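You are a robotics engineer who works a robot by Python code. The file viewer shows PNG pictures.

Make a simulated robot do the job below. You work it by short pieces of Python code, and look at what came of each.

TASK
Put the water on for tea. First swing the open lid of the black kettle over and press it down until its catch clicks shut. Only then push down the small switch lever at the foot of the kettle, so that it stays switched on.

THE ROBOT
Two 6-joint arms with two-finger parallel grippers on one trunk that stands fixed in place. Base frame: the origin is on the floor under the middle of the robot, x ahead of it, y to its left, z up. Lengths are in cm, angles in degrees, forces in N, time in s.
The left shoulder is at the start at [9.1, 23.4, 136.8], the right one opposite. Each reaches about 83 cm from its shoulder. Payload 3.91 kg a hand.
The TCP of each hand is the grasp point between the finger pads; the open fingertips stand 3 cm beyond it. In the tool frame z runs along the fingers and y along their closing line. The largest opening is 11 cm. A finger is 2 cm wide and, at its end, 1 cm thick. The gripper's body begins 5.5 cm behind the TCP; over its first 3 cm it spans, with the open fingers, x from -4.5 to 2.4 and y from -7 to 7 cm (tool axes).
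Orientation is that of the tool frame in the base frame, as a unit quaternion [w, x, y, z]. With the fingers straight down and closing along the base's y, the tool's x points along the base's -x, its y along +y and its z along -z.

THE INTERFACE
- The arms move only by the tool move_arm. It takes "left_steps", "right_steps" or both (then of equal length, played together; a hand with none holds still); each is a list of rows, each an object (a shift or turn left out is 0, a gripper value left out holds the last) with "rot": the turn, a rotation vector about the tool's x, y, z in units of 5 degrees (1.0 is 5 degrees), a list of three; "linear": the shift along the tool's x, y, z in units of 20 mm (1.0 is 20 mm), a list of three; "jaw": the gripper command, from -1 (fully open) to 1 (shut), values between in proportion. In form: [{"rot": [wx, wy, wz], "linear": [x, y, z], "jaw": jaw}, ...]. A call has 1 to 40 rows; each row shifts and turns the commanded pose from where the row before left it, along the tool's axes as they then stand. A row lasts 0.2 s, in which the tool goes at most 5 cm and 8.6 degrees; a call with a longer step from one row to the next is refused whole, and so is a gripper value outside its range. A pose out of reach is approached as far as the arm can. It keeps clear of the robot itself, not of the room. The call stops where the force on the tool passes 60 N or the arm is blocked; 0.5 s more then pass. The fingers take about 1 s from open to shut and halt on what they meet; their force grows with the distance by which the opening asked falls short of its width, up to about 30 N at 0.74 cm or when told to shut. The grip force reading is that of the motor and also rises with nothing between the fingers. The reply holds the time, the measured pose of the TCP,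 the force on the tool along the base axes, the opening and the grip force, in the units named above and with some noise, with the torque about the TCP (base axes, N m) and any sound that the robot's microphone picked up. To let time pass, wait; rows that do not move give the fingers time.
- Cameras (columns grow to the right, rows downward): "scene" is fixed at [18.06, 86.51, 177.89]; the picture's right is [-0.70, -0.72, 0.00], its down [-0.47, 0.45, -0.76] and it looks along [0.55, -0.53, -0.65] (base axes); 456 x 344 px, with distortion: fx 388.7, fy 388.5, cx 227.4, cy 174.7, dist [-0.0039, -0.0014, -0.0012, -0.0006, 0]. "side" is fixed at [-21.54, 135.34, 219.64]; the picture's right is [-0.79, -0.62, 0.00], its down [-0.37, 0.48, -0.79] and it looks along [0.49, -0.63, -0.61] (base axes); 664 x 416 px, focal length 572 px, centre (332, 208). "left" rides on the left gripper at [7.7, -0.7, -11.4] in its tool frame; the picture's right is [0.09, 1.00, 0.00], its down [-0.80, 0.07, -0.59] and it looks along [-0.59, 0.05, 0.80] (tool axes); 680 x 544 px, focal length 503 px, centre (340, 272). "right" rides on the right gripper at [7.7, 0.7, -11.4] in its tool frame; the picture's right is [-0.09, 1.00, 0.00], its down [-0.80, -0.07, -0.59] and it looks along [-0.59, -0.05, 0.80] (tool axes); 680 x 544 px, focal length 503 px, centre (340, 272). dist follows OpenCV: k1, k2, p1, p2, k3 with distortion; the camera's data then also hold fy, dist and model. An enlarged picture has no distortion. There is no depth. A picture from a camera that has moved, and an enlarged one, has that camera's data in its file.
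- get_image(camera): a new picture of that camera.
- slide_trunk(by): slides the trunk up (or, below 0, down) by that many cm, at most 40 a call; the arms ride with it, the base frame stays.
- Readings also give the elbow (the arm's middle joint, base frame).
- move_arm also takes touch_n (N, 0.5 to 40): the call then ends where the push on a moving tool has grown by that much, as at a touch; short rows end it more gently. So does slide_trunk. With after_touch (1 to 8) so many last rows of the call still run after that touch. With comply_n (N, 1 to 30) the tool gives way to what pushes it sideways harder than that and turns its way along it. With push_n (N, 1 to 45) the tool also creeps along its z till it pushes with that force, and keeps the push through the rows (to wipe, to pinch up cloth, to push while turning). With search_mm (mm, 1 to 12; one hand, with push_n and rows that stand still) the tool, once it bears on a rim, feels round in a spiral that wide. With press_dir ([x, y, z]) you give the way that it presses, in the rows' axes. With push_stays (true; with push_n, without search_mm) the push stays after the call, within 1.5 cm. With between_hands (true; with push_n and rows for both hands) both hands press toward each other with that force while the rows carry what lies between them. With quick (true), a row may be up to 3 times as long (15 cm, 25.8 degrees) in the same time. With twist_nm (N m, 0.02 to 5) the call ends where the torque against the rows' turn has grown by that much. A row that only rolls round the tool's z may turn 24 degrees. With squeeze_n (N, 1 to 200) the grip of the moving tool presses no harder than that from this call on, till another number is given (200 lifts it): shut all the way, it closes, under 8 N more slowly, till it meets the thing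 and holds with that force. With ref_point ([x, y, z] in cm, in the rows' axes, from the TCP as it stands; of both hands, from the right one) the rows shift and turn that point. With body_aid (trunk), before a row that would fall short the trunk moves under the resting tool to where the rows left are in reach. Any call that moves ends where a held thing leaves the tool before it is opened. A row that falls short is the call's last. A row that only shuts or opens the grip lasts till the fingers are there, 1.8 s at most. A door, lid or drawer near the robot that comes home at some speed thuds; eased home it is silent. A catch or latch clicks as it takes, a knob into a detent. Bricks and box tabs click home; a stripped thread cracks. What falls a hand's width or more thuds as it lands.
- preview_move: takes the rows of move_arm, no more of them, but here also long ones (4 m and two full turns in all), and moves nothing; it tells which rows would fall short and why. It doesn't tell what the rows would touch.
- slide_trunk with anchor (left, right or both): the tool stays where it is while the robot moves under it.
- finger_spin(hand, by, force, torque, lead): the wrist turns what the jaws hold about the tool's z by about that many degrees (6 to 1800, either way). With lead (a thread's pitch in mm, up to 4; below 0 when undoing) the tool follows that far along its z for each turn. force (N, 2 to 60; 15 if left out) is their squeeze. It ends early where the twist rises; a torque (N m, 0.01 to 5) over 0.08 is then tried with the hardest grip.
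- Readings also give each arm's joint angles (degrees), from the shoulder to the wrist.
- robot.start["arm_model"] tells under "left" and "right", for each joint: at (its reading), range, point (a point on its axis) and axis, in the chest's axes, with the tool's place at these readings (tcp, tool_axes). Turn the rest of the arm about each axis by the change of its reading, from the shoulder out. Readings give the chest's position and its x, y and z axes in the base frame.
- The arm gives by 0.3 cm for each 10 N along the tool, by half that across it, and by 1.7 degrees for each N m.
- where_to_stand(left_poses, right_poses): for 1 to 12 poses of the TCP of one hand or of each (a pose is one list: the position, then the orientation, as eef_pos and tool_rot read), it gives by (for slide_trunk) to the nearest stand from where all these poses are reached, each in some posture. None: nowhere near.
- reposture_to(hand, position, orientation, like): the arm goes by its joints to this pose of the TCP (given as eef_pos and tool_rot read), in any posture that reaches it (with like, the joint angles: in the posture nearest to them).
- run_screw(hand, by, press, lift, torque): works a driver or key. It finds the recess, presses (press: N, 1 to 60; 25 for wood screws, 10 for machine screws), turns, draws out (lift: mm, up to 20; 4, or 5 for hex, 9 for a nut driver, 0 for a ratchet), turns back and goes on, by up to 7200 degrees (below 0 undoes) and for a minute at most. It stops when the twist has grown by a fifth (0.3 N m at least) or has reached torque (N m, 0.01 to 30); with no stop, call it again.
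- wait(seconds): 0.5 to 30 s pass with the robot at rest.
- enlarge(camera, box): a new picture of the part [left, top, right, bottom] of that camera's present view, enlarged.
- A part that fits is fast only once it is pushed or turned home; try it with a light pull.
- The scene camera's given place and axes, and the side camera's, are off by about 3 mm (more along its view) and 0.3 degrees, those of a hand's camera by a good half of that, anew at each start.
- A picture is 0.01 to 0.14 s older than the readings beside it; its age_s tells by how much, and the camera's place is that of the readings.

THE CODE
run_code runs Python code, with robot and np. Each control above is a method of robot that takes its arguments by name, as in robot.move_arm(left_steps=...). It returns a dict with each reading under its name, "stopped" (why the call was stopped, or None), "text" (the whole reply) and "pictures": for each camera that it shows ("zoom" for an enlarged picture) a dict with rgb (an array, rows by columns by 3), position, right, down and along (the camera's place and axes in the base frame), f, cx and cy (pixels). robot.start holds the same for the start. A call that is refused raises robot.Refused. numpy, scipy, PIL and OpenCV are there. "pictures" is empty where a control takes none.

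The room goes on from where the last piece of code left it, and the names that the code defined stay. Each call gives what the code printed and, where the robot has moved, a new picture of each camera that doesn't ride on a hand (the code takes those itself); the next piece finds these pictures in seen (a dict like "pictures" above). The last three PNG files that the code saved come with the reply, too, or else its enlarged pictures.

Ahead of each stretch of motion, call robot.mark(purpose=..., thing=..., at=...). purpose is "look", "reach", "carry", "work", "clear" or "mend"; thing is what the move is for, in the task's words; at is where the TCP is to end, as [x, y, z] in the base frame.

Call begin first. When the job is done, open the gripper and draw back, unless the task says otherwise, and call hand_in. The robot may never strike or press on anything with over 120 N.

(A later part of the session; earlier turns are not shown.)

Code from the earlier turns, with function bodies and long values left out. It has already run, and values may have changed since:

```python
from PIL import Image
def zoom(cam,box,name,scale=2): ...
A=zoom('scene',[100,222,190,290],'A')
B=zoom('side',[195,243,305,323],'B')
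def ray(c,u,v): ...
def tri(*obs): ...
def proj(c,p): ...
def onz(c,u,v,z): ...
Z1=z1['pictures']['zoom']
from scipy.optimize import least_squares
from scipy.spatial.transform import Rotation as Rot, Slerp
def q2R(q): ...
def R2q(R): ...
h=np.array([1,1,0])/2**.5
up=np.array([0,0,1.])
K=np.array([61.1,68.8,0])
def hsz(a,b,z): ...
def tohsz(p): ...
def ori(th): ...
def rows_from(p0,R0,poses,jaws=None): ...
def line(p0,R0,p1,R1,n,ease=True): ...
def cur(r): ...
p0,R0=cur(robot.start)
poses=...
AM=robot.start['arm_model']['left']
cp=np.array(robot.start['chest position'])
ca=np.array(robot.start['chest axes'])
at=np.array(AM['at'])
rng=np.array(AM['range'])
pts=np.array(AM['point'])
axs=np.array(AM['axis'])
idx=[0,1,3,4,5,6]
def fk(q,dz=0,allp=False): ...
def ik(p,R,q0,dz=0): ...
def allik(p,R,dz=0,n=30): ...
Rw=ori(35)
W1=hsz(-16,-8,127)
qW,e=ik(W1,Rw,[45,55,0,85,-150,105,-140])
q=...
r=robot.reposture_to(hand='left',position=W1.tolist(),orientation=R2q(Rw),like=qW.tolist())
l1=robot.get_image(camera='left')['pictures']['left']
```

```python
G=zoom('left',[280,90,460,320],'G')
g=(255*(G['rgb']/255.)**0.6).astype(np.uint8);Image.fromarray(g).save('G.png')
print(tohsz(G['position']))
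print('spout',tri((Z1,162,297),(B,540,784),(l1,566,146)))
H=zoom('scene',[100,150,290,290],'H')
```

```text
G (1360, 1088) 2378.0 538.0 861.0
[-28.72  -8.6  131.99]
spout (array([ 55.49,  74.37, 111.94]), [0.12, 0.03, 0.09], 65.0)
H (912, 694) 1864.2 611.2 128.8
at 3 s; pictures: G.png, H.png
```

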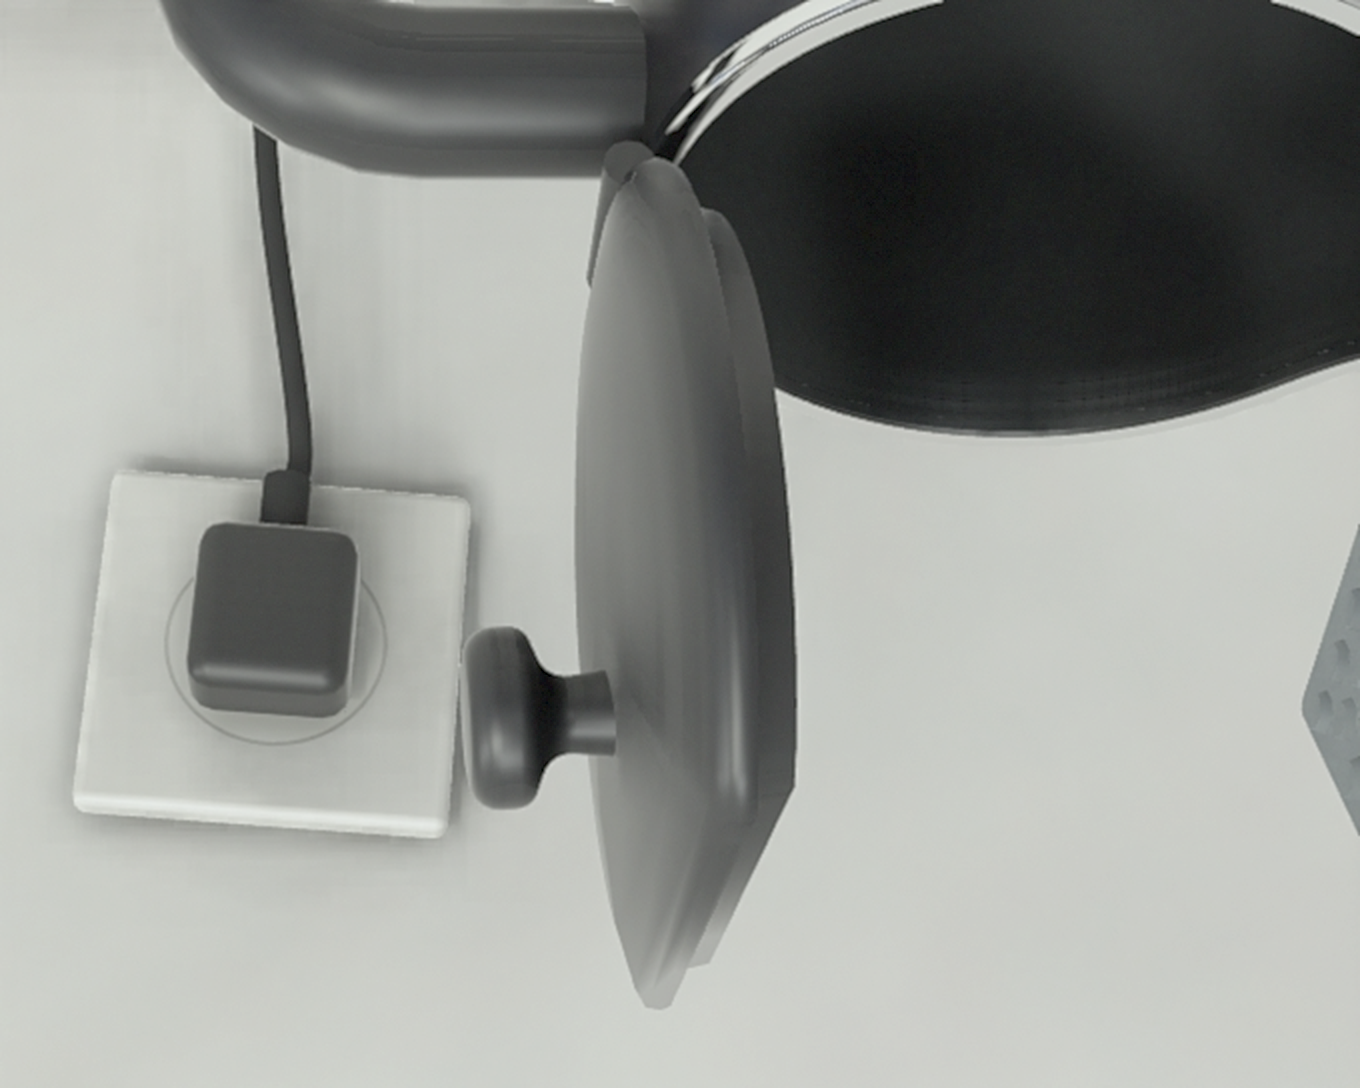

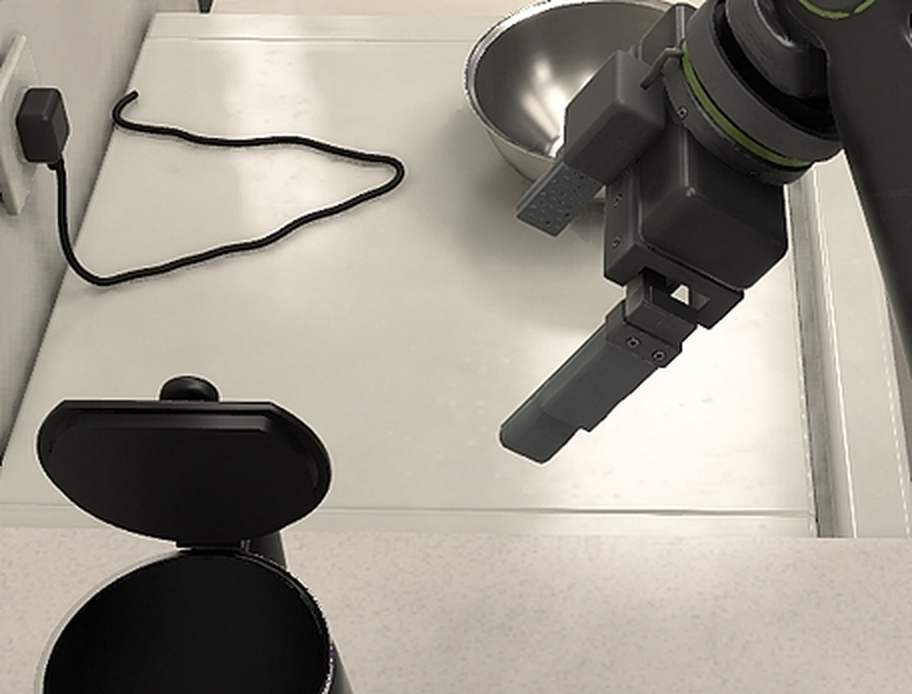

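```python
def T(*o):
    x,e,a=tri(*o);return tohsz(x),e
print('innerR',T((A,549,156),(B,663,114),(G,794,788)))
print('innerL',T((A,147,152),(B,352,133),(G,709,963)))
print('lidR',T((A,574,98),(B,677,70),(G,735,822)))
print('lidL',T((A,135,94),(B,340,95),(G,655,1006)))
print('spout',T((Z1,162,297),(B,540,784),(l1,566,146)))
print('knob c',T((A,400,85),(B,518,90),(G,505,718)))
def onh(c,u,v,hh):
    o,d=ray(c,u,v);t=(hh-(o-K)@h)/(d@h);return tohsz(o+t*d)
for n,uv,hh in [('hinge near',(625,162),-1.6),('hinge far',(606,280),1.3),('knob top',(464,718),-.15),('knob base',(608,712),-.15),('knob lo',(505,627),-.15),('knob hi',(505,808),-.15),('dome',(576,500),-.15),('handle top',(450,176),0.4),('handle out',(160,0),-.15)]:
    print(n,onh(G,*uv,hh))
rim1=[(368,118),(385,98),(415,83),(460,75),(500,81),(530,97),(400,176),(435,181),(470,178)]
for z in (111.5,112,112.5,113):
    P=np.array([onz(l1,u,v,z)[:2] for u,v in rim1])
    so=least_squares(lambda q:np.linalg.norm(P-q[:2],axis=1)-q[2],[60,69,6]);print(z,so.x,tohsz([*so.x[:2],z]),np.abs(so.fun).max())
p,R=cur(r)
for x in (-1,1):
    for y in (5.5,6.5):
        w=p+R.apply([x,y,3]);print(x,y,proj(H,w),proj(l1,w))
```

```text
innerR (array([ -3.74,  -4.2 , 122.22]), [0.14, 0.26, 0.2])
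innerL (array([  3.67,  -4.19, 122.25]), [0.13, 0.13, 0.08])
lidR (array([ -4.16,  -4.97, 122.89]), [0.14, 0.23, 0.14])
lidL (array([  3.92,  -4.93, 122.89]), [0.14, 0.15, 0.05])
spout (array([ -0.03,   7.91, 111.94]), [0.12, 0.03, 0.09])
knob c (array([ -0.09,  -7.5 , 120.3 ]), [0.13, 0.13, 0.03])
hinge near [ -1.6   -6.46 112.76]
hinge far [  1.3   -6.42 112.75]
knob top [ -0.15  -8.07 120.38]
knob base [ -0.15  -6.2  120.14]
knob lo [ -0.15  -7.61 119.05]
knob hi [ -0.15  -7.46 121.57]
dome [ -0.15  -6.77 117.11]
handle top [  0.4   -8.8  111.85]
handle out [ -0.15 -13.11 109.74]
111.5 [61.58 69.34  6.12] [  0.72   0.05 111.5 ] 0.16084938464764775
112 [61.22 68.69  5.97] [  0.01  -0.16 112.  ] 0.15692422808849926
112.5 [60.86 68.03  5.82] [ -0.71  -0.38 112.5 ] 0.15299911899994623
113 [60.5  67.37  5.67] [ -1.43  -0.59 113.  ] 0.14907404868837393
-1 5.5 [502.45 416.73] [494.05 236.99]
-1 6.5 [500.87 437.72] [522.54 239.24]
1 5.5 [547.47 437.34] [511.05 184.25]
1 6.5 [546.4  458.33] [541.58 186.84]
at 3 s; pictures: none, as the robot has not moved
```

```python
def lidtcp(a,u=8.8,n=0.55):
    a=np.radians(a)
    return hsz(-4.6,-6.45+u*np.cos(a)-n*np.sin(a)-0.9,112.75+u*np.sin(a)+n*np.cos(a)+3.03)
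p,R=cur(r)
P1=hsz(-4.6,-7.8,124.55)
n=12
path=line(p,R,P1,Rw,n,ease=False)
rows=rows_from(p,R,path,[1]*n)
arc=[(lidtcp(a),Rw) for a in np.linspace(82,0,15)]
print(robot.preview_move(left_steps=rows_from(p,R,path+arc))['text'])
robot.mark(purpose='reach',thing='open lid of the black kettle',at=P1.tolist())
r=robot.move_arm(left_steps=rows)
print(r['text'],tohsz(r['left_eef_pos']))
l2=robot.get_image(camera='left')['pictures']['left'];Image.fromarray(l2['rgb']).save('l2.png')
H=zoom('scene',[90,190,230,300],'H')
```

```text
every row is in reach
time_s: 6.5
left_eef_pos: [63.1, 59.9, 124.68]
left_tool_rot: [0.277, -0.364, 0.881, 0.115]
left_force: [-0.3, 0.3, -0.2]
left_moment: [-0.01, -0.01, 0.0]
left_finger_gap: 0.0
left_finger_force: 23.4
left_joint angles: [45.8, 53.5, 0.0, 73.7, -154.5, 96.1, -145.9]
left_elbow: [30.09, 49.05, 125.35]
right_eef_pos: [60.95, 8.17, 144.22]
right_tool_rot: [-0.001, 0.0, 1.0, -0.001]
right_force: [0.4, -0.3, 0.2]
right_moment: [0.0, 0.01, 0.0]
right_finger_gap: 11.03
right_finger_force: 0.1
right_joint angles: [118.5, -7.2, 0.0, 7.0, 26.4, -116.0, 32.9]
right_elbow: [37.34, -5.97, 152.42]
left joints allow a turn about the tool's z of: [20.0, -310.0]
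trunk travel left (down, up): [-85.9, 8.1]
chest position: [0.66, 0.42, 136.33]
chest axes: [[1.0, 0.0, -0.0051], [0.0, 1.0, -0.0028], [0.0051, 0.0028, 1.0]] [ -4.88  -7.71 124.68]
H (912, 694) 2445.2 880.4 -96.6
at 7 s; pictures: scene, side, l2.png, H.png
```

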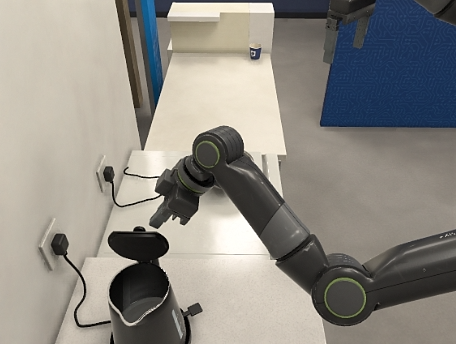

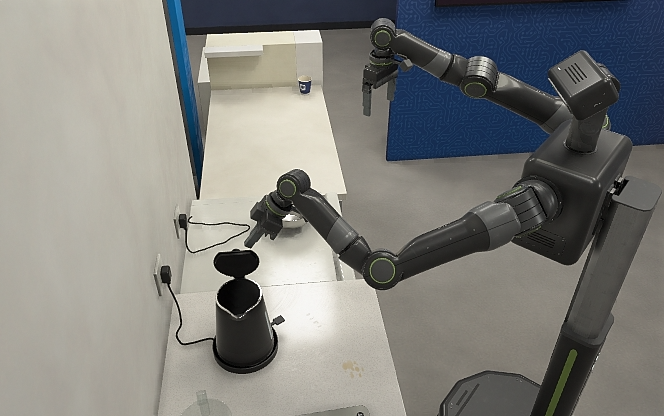

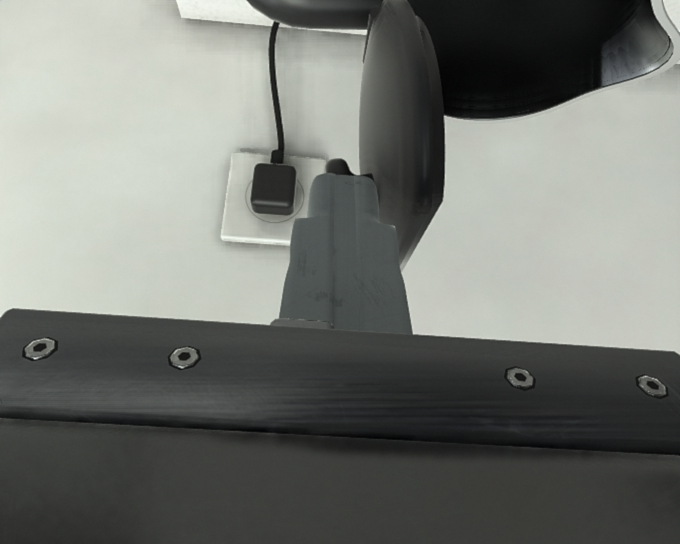

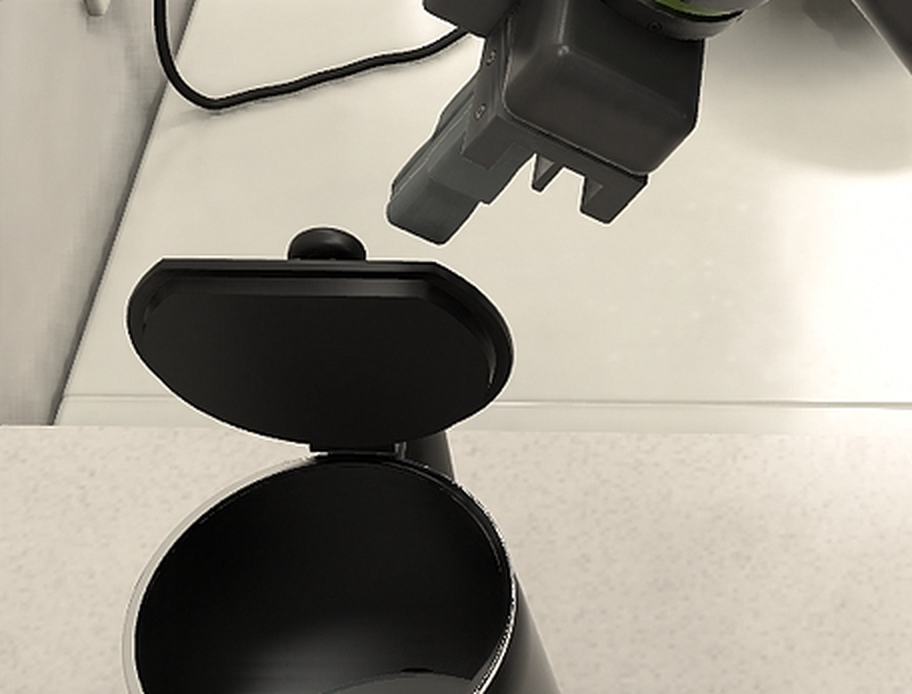

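```python
p,R=cur(r)
arc=[(lidtcp(a,u=8.5)+0.1*h,Rw) for a in np.linspace(82,9,12)]
robot.mark(purpose='work',thing='swing the kettle lid over',at=arc[-1][0].tolist())
r=robot.move_arm(left_steps=rows_from(p,R,arc),touch_n=7)
print(r['text'],tohsz(r['left_eef_pos']),tohsz(arc[-1][0]))
l3=robot.get_image(camera='left')['pictures']['left'];Image.fromarray(l3['rgb']).save('l3.png')
H=zoom('scene',[80,225,230,340],'H')
```

```text
time_s: 11.8
left_eef_pos: [57.3, 66.23, 117.75]
left_tool_rot: [0.278, -0.366, 0.881, 0.115]
left_force: [0.5, -0.8, -0.5]
left_moment: [-0.02, -0.01, -0.02]
left_finger_gap: 0.0
left_finger_force: 23.2
left_joint angles: [29.0, 62.5, 0.0, 75.6, -142.8, 82.7, -143.7]
left_elbow: [22.03, 53.69, 124.34]
right_eef_pos: [60.92, 8.16, 144.22]
right_tool_rot: [-0.001, 0.0, 1.0, -0.001]
right_force: [0.8, -0.2, -0.5]
right_moment: [0.0, 0.0, -0.01]
right_finger_gap: 11.03
right_finger_force: 0.1
right_joint angles: [118.5, -7.2, 0.0, 7.0, 26.4, -116.0, 32.9]
right_elbow: [37.28, -6.26, 152.5]
left joints allow a turn about the tool's z of: [20.0, -310.0]
trunk travel left (down, up): [-85.9, 8.1]
chest position: [0.59, 0.48, 136.33]
chest axes: [[1.0, 0.0, -0.0046], [0.0, 1.0, -0.0031], [0.0046, 0.0031, 1.0]]
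heard: click [ -4.5    0.87 117.75] [ -4.5    0.96 117.65]
H (912, 694) 2333.4 890.8 -302.4
at 12 s; pictures: scene, side, l3.png, H.png
```

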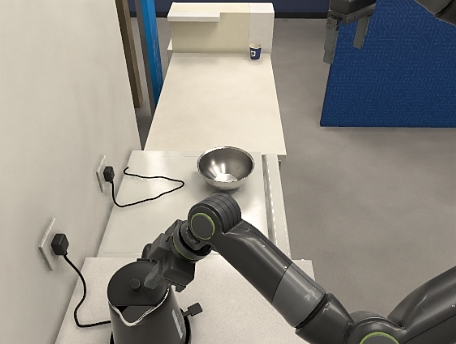

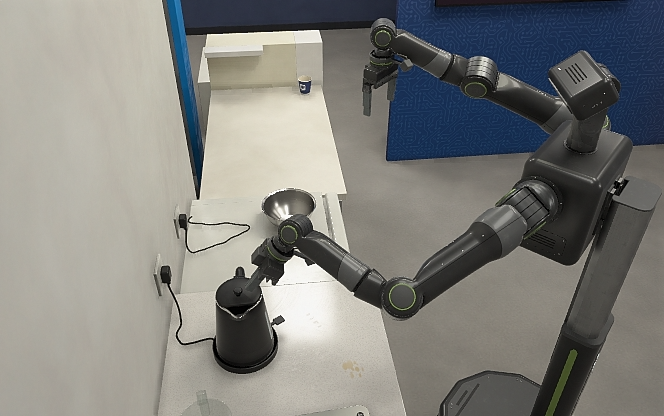

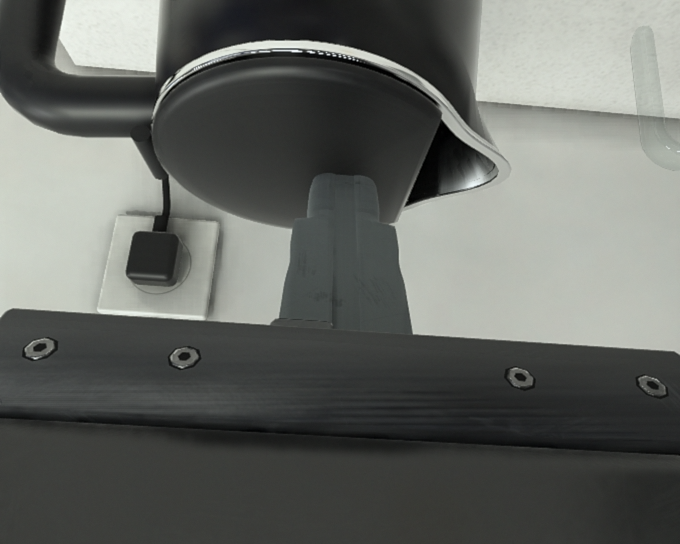

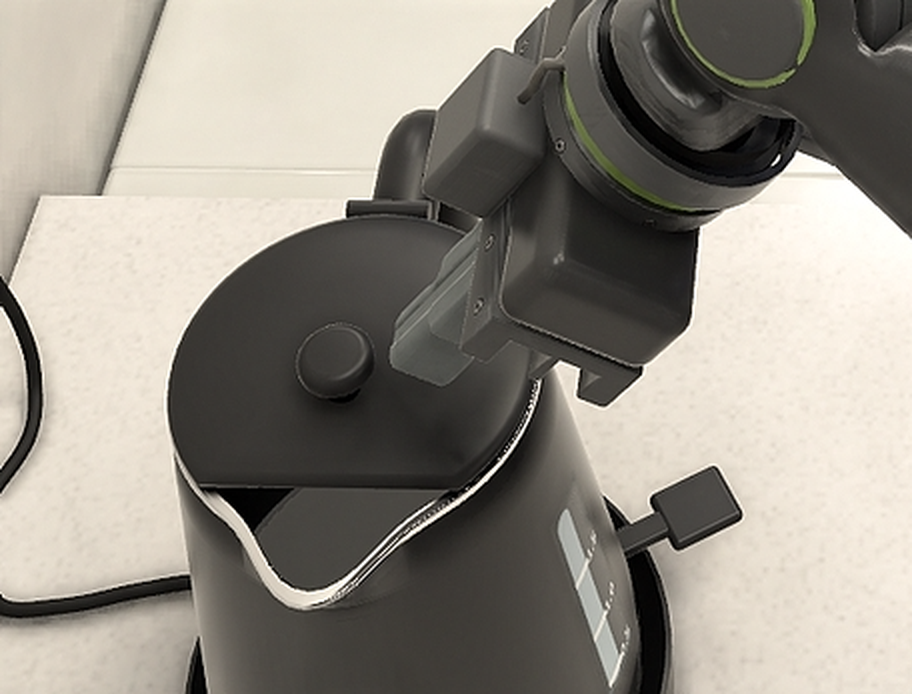

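```python
I=zoom('side',[205,268,285,325],'I')
J=zoom('left',[330,40,520,230],'J')
print(T((H,460,484),(l3,440,110)),T((H,200,486),(l3,395,222)))
for n,c in (('I',I),('J',J)):
    Image.fromarray((255*(c['rgb']/255.)**0.6).astype(np.uint8)).save(n+'.png')
```

```text
I (1328, 832) 8341.6 1933.8 -875.8
J (1360, 1088) 2878.8 193.2 1328.6
(array([ -3.94,   3.92, 112.29]), [0.0, 0.0]) (array([  4.14,   4.05, 112.51]), [0.18, 0.18])
at 12 s; pictures: I.png, J.png
```

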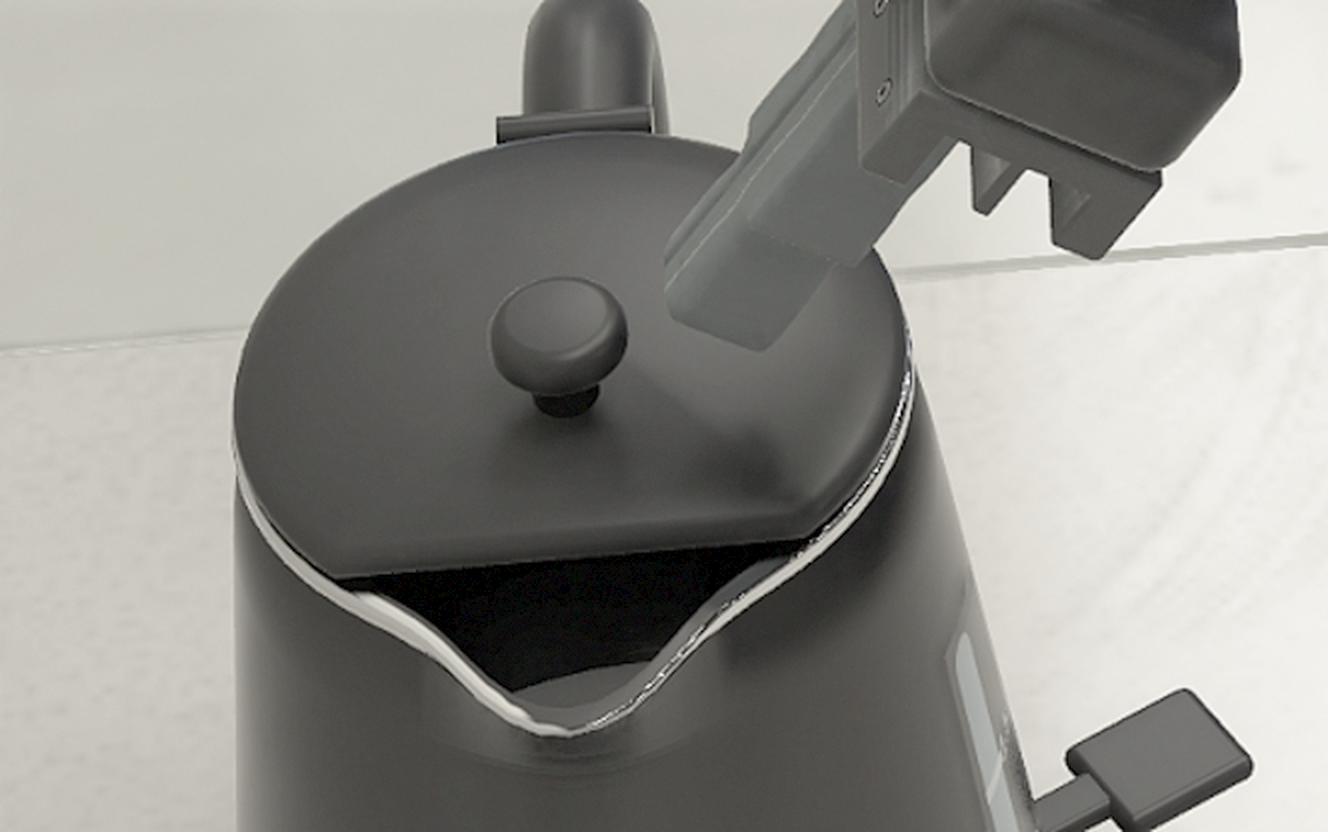

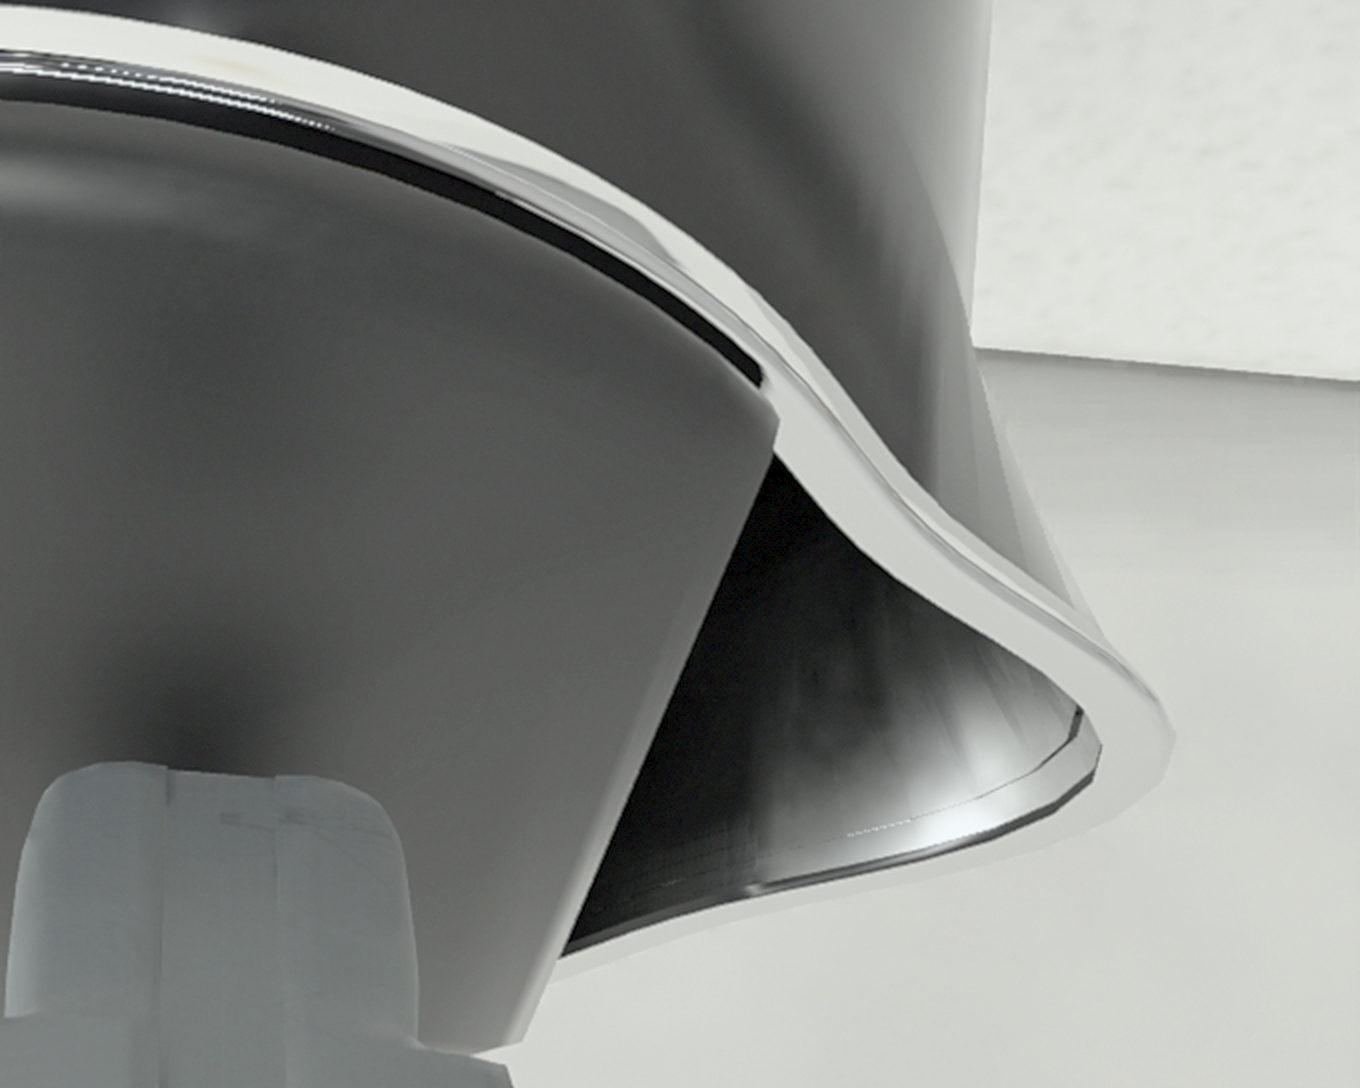

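```python
p,R=cur(r)
dz=np.cumsum([0.45,0.45,0.3]+[0.15]*9)
path=[(p-d*up,Rw) for d in dz]
robot.mark(purpose='work',thing='press the kettle lid shut',at=(p-1.7*up).tolist())
r=robot.move_arm(left_steps=rows_from(p,R,path),touch_n=9)
print(r['text'],r['stopped'],tohsz(r['left_eef_pos']))
I2=zoom('side',[205,268,285,325],'I2')
J2=zoom('left',[330,60,520,250],'J2')
for n,c in (('I2',I2),('J2',J2)):
    Image.fromarray((255*(c['rgb']/255.)**0.6).astype(np.uint8)).save(n+'.png')
```

```text
time_s: 14.6
left_eef_pos: [57.35, 66.3, 116.01]
left_tool_rot: [0.279, -0.365, 0.881, 0.116]
left_force: [-0.5, -0.6, 1.8]
left_moment: [0.02, 0.03, 0.02]
left_finger_gap: 0.0
left_finger_force: 23.8
left_joint angles: [27.8, 61.3, 0.0, 75.0, -143.9, 80.8, -143.7]
left_elbow: [21.59, 53.25, 123.68]
right_eef_pos: [60.8, 8.06, 144.27]
right_tool_rot: [-0.001, 0.0, 1.0, -0.001]
right_force: [-0.3, -0.5, 0.1]
right_moment: [-0.01, 0.01, 0.02]
right_finger_gap: 11.03
right_finger_force: 0.1
right_joint angles: [118.4, -7.2, 0.0, 7.0, 26.4, -115.9, 32.9]
right_elbow: [37.28, -6.26, 152.5]
left joints allow a turn about the tool's z of: [20.0, -310.0]
trunk travel left (down, up): [-85.9, 8.1]
chest position: [0.55, 0.45, 136.32]
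chest axes: [[1.0, -0.0001, -0.0042], [0.0001, 1.0, -0.0028], [0.0042, 0.0028, 1.0]]
stopped in row 11 (left hand): the force on the tool changed by as much as was asked; the commanded pose now lies on the row's line, as far along as the tool got stopped in row 11 (left hand): the force on the tool changed by as much as was asked; the commanded pose now lies on the row's line, as far along as the tool got [ -4.42   0.88 116.01]
I2 (1328, 832) 8341.6 1933.8 -875.8
J2 (1360, 1088) 2878.8 193.2 1214.0
at 15 s; pictures: scene, side, I2.png, J2.png
```

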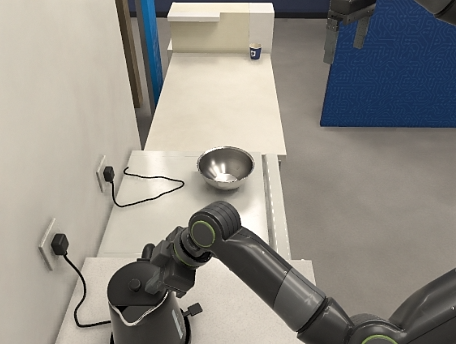

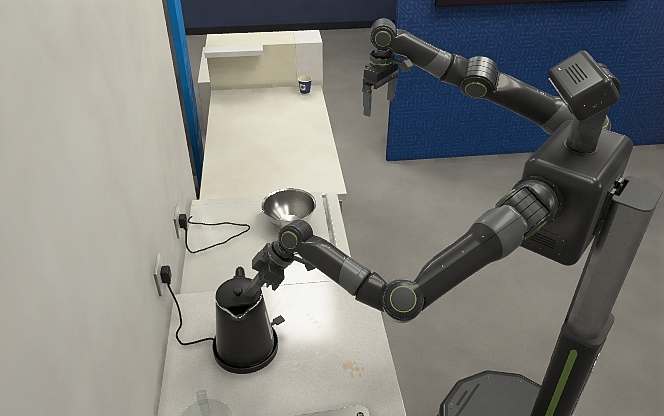

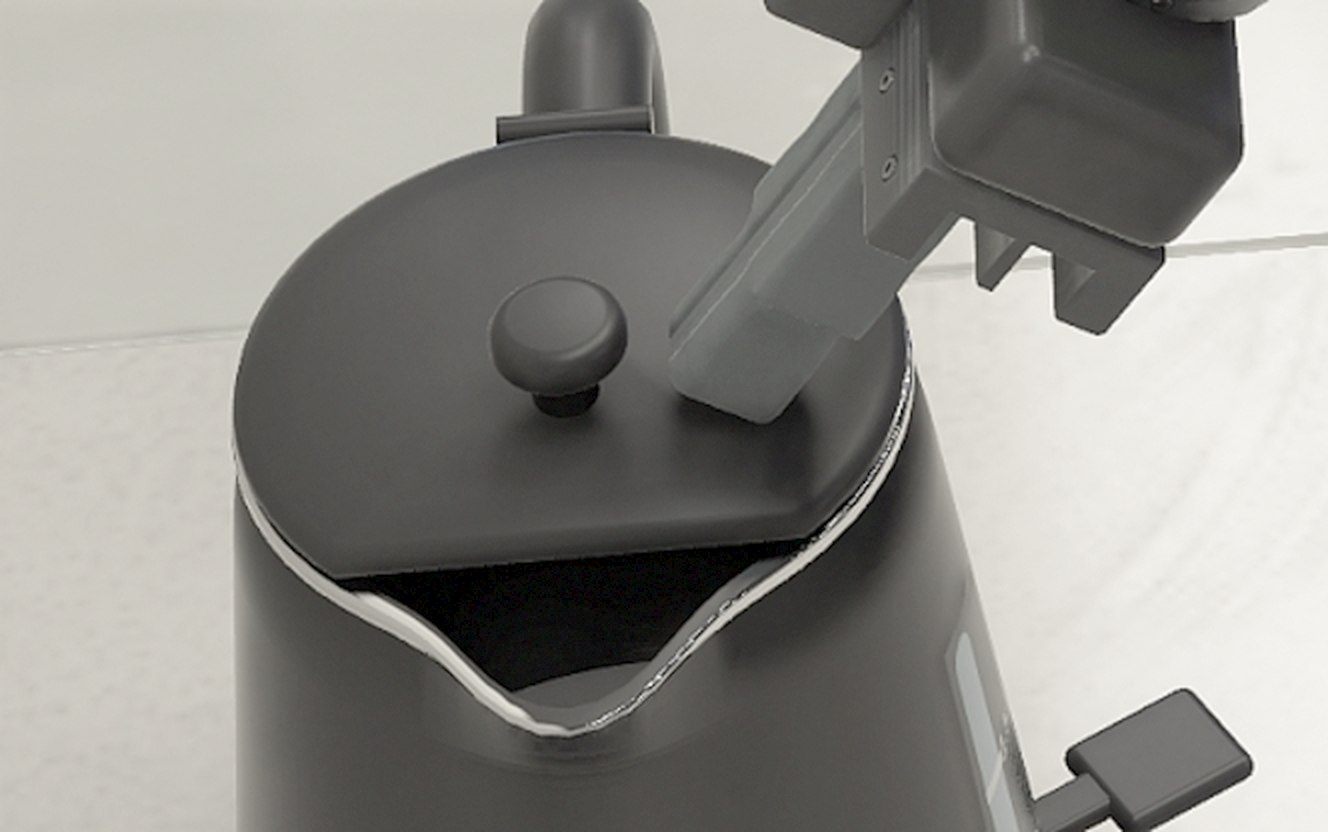

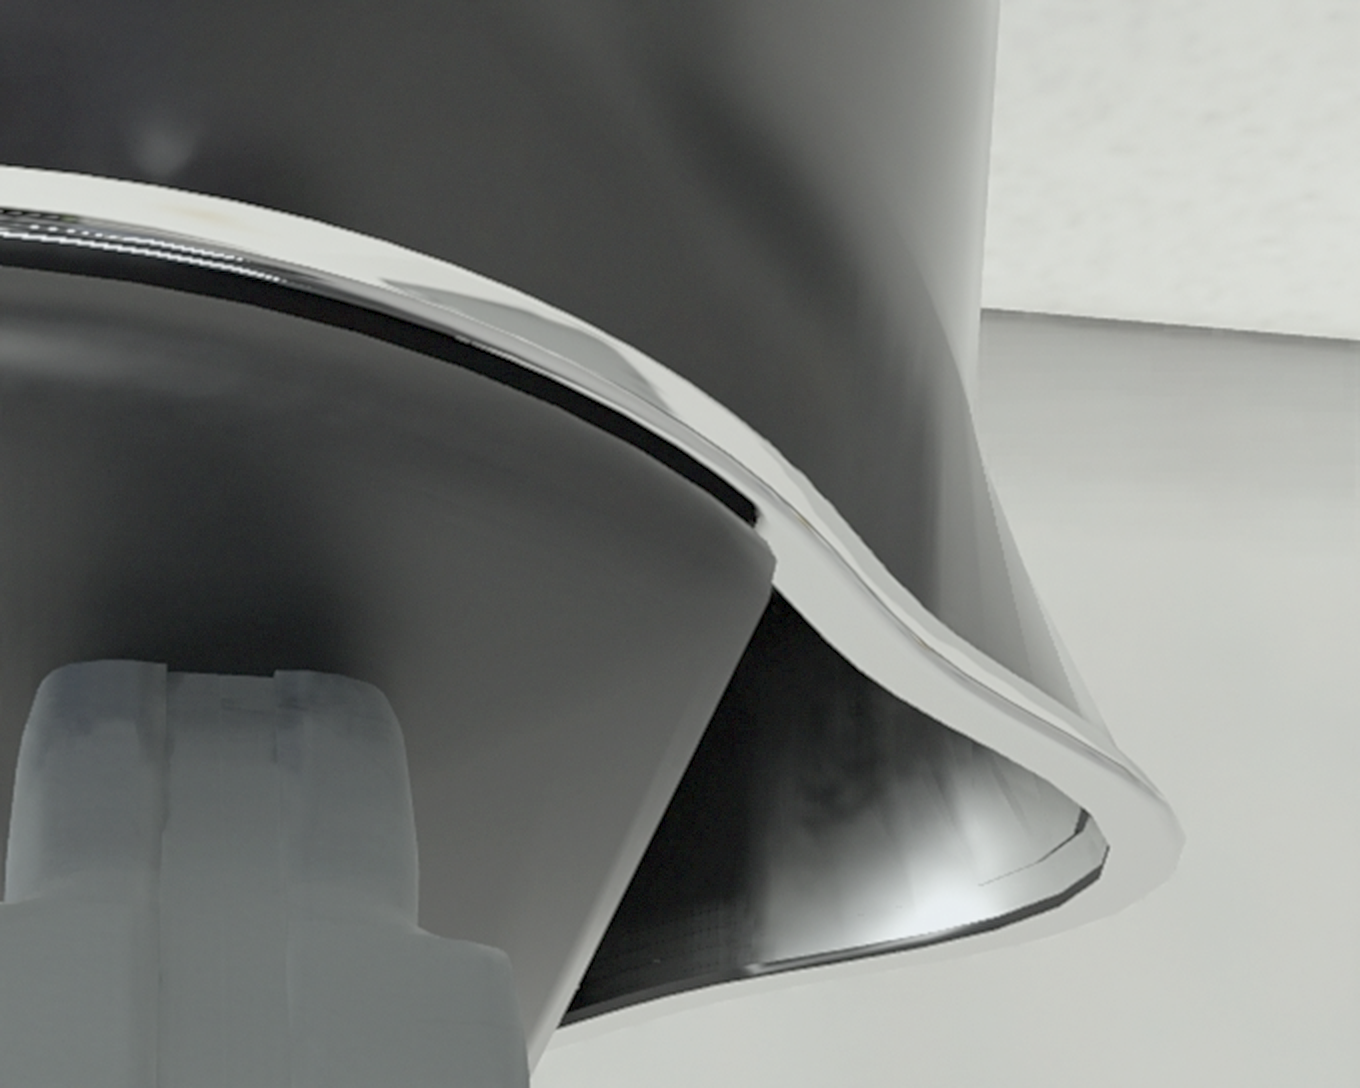

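```python
p,R=cur(r)
def bez(P,n):
    P=[np.array(x) for x in P];out=[]
    for i in range(1,n+1):
        t=i/n;t=0.4*t+0.6*(3*t*t-2*t**3)
        out.append((1-t)**3*P[0]+3*t*(1-t)**2*P[1]+3*t*t*(1-t)*P[2]+t**3*P[3])
    return out
P2=hsz(-10.6,-5.7,99.6)
pp=bez([p,hsz(-7.5,-0.5,122),hsz(-11.5,-6,116),P2],14)
for x in pp:
    a=tohsz(x);print(a,'far corner r %.1f z %.1f'%(np.hypot(a[0]+2.54,max(0,abs(a[1])-1)),a[2]-1.9),'low r %.1f z %.1f'%(np.hypot(a[0]+.9,max(0,abs(a[1])-1)),a[2]-3.03))
rows=rows_from(p,R,[(x,Rw) for x in pp])
pv=robot.preview_move(left_steps=rows)['text'];print(pv)
ok=all((tohsz(x)[2]>116.2) or np.hypot(tohsz(x)[0]+2.54,max(0,abs(tohsz(x)[1])-1))>7 for x in pp)
if ok and 'every row' in pv:
    robot.mark(purpose='reach',thing='switch lever at the foot of the kettle',at=P2.tolist())
    r=robot.move_arm(left_steps=rows)
    print(r['text'],tohsz(r['left_eef_pos']))
    l4=robot.get_image(camera='left')['pictures']['left'];Image.fromarray(l4['rgb']).save('l4.png')
    E2=zoom('side',[245,300,305,345],'E2')
    D2=zoom('scene',[160,285,220,335],'D2')
```

```text
[ -4.77   0.71 116.63] far corner r 2.2 z 114.7 low r 3.9 z 113.6
[ -5.27   0.42 117.34] far corner r 2.7 z 115.4 low r 4.4 z 114.3
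[ -5.91  -0.03 117.95] far corner r 3.4 z 116.0 low r 5.0 z 114.9
[ -6.65  -0.63 118.26] far corner r 4.1 z 116.4 low r 5.8 z 115.2
[ -7.45  -1.36 118.14] far corner r 4.9 z 116.2 low r 6.6 z 115.1
[ -8.25  -2.19 117.47] far corner r 5.8 z 115.6 low r 7.4 z 114.4
[ -9.    -3.04 116.2 ] far corner r 6.8 z 114.3 low r 8.4 z 113.2
[ -9.65  -3.85 114.36] far corner r 7.7 z 112.5 low r 9.2 z 111.3
[-10.16  -4.55 112.03] far corner r 8.4 z 110.1 low r 9.9 z 109.0
[-10.5   -5.09 109.36] far corner r 9.0 z 107.5 low r 10.4 z 106.3
[-10.68  -5.45 106.53] far corner r 9.3 z 104.6 low r 10.8 z 103.5
[-10.73  -5.65 103.79] far corner r 9.4 z 101.9 low r 10.9 z 100.8
[-10.68  -5.71 101.39] far corner r 9.4 z 99.5 low r 10.9 z 98.4
[-10.6  -5.7  99.6] far corner r 9.3 z 97.7 low r 10.8 z 96.6
every row is in reach
time_s: 17.9
left_eef_pos: [57.4, 57.22, 99.52]
left_tool_rot: [0.279, -0.365, 0.881, 0.116]
left_force: [0.3, -0.2, 0.2]
left_moment: [0.05, -0.01, 0.01]
left_finger_gap: 0.0
left_finger_force: 23.5
left_joint angles: [18.7, 41.4, 0.0, 77.8, -163.6, 72.2, -136.5]
left_elbow: [20.53, 46.08, 112.12]
right_eef_pos: [60.83, 8.08, 144.3]
right_tool_rot: [-0.001, 0.0, 1.0, -0.001]
right_force: [-0.1, -1.0, -0.7]
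right_moment: [-0.03, 0.02, 0.0]
right_finger_gap: 11.03
right_finger_force: 0.0
right_joint angles: [118.5, -7.2, 0.0, 7.0, 26.4, -115.9, 32.9]
right_elbow: [37.13, -5.86, 152.33]
left joints allow a turn about the tool's z of: [30.0, -310.0]
trunk travel left (down, up): [-85.9, 8.1]
chest position: [0.6, 0.43, 136.33]
chest axes: [[1.0, 0.0, -0.0046], [0.0, 1.0, -0.0027], [0.0046, 0.0027, 1.0]] [-10.8   -5.57  99.52]
E2 (1328, 832) 10566.0 1717.8 -1701.0
D2 (912, 694) 5364.2 972.4 -1525.2
at 18 s; pictures: scene, side, l4.png, E2.png, D2.png
```

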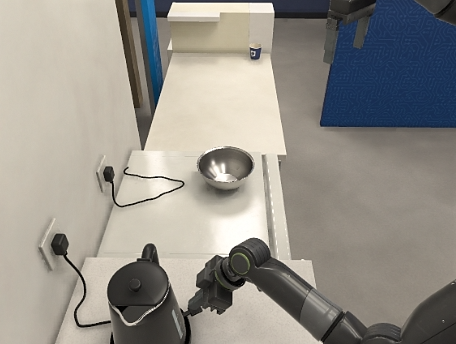

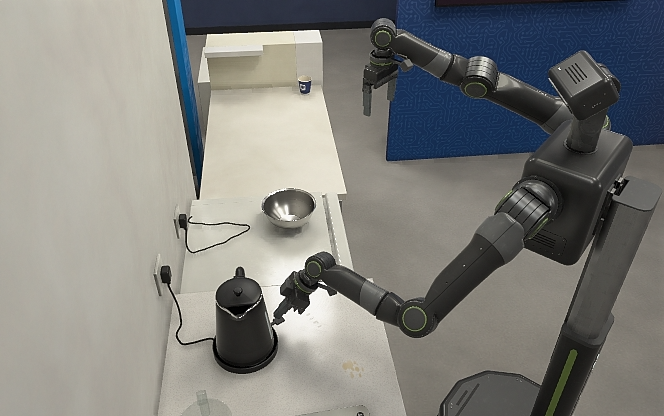

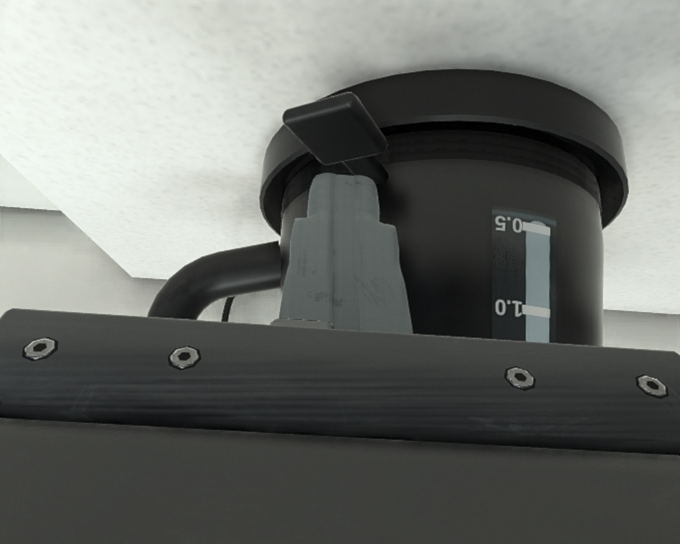

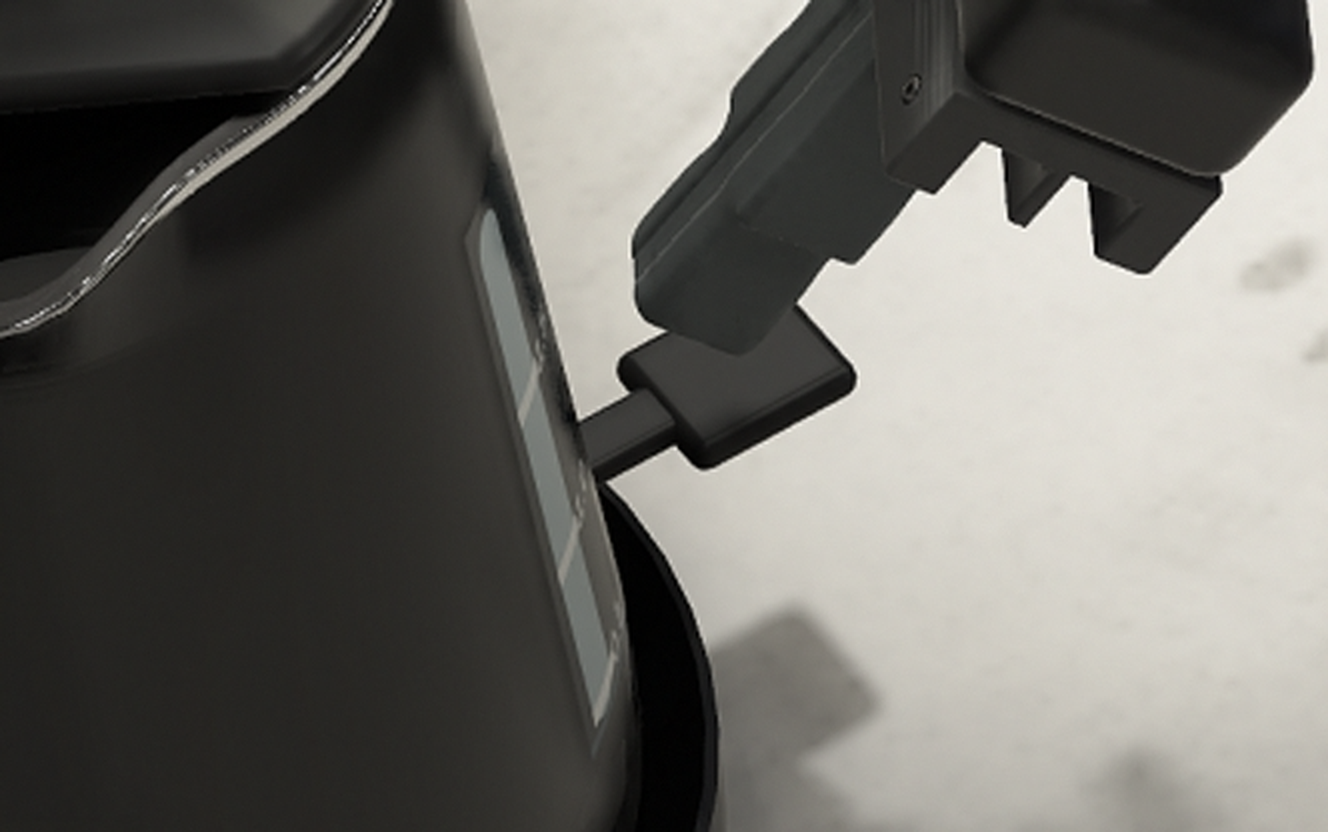

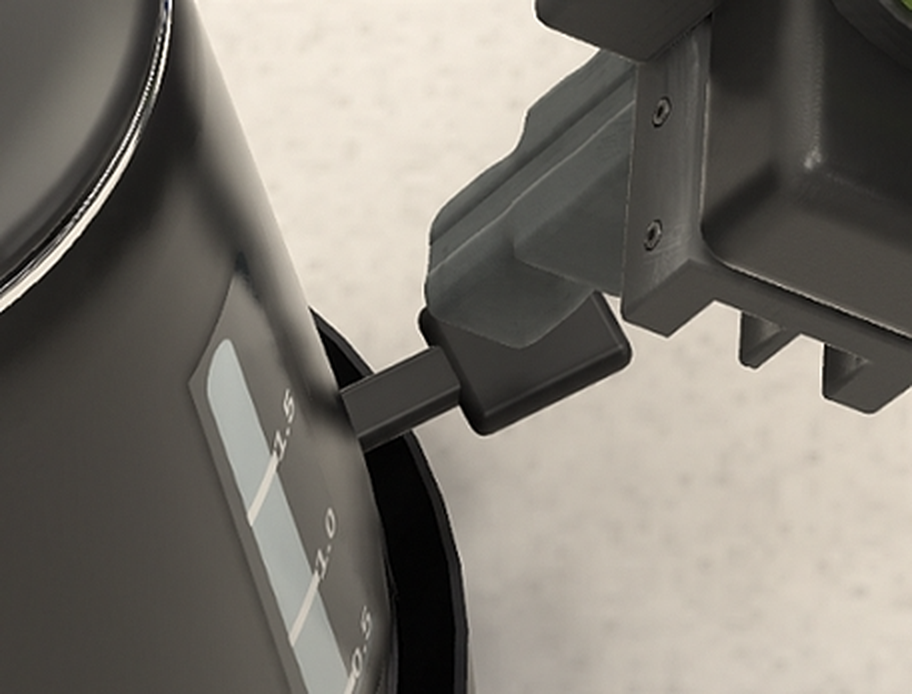

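```python
p,R=cur(r)
dz=np.cumsum([0.45,0.45,0.3]+[0.15]*15)
path=[(p-d*up+min(d,1)*0.15*h,Rw) for d in dz]
robot.mark(purpose='work',thing='push down the switch lever of the kettle',at=(p-2.6*up+0.15*h).tolist())
r=robot.move_arm(left_steps=rows_from(p,R,path),touch_n=8)
print(r['text'],tohsz(r['left_eef_pos']))
l5=robot.get_image(camera='left')['pictures']['left'];Image.fromarray(l5['rgb']).save('l5.png')
E3=zoom('side',[245,300,305,345],'E3')
D3=zoom('scene',[160,285,220,335],'D3')
```

```text
time_s: 21.4
left_eef_pos: [57.51, 57.42, 97.42]
left_tool_rot: [0.275, -0.364, 0.883, 0.113]
left_force: [-0.4, -0.2, 1.1]
left_moment: [-0.01, 0.06, 0.05]
left_finger_gap: 0.0
left_finger_force: 23.1
left_joint angles: [18.9, 40.0, 0.0, 73.6, -164.0, 68.7, -137.8]
left_elbow: [20.4, 45.24, 112.07]
right_eef_pos: [60.77, 8.02, 144.26]
right_tool_rot: [-0.001, 0.0, 1.0, -0.001]
right_force: [0.4, -0.2, 0.0]
right_moment: [-0.03, 0.01, -0.01]
right_finger_gap: 11.03
right_finger_force: 0.1
right_joint angles: [118.4, -7.2, 0.0, 7.0, 26.4, -116.0, 32.9]
right_elbow: [37.13, -5.86, 152.33]
left joints allow a turn about the tool's z of: [30.0, -310.0]
trunk travel left (down, up): [-85.9, 8.1]
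chest position: [0.5, 0.23, 136.36]
chest axes: [[1.0, -0.0001, -0.0041], [0.0001, 1.0, -0.0023], [0.0041, 0.0023, 1.0]]
heard: click
stopped in row 15 (left hand): the force on the tool changed by as much as was asked; the commanded pose now lies on the row's line, as far along as the tool got [-10.59  -5.51  97.42]
E3 (1328, 832) 10566.0 1717.8 -1701.0
D3 (912, 694) 5364.2 972.4 -1525.2
at 21 s; pictures: scene, side, l5.png, E3.png, D3.png
```

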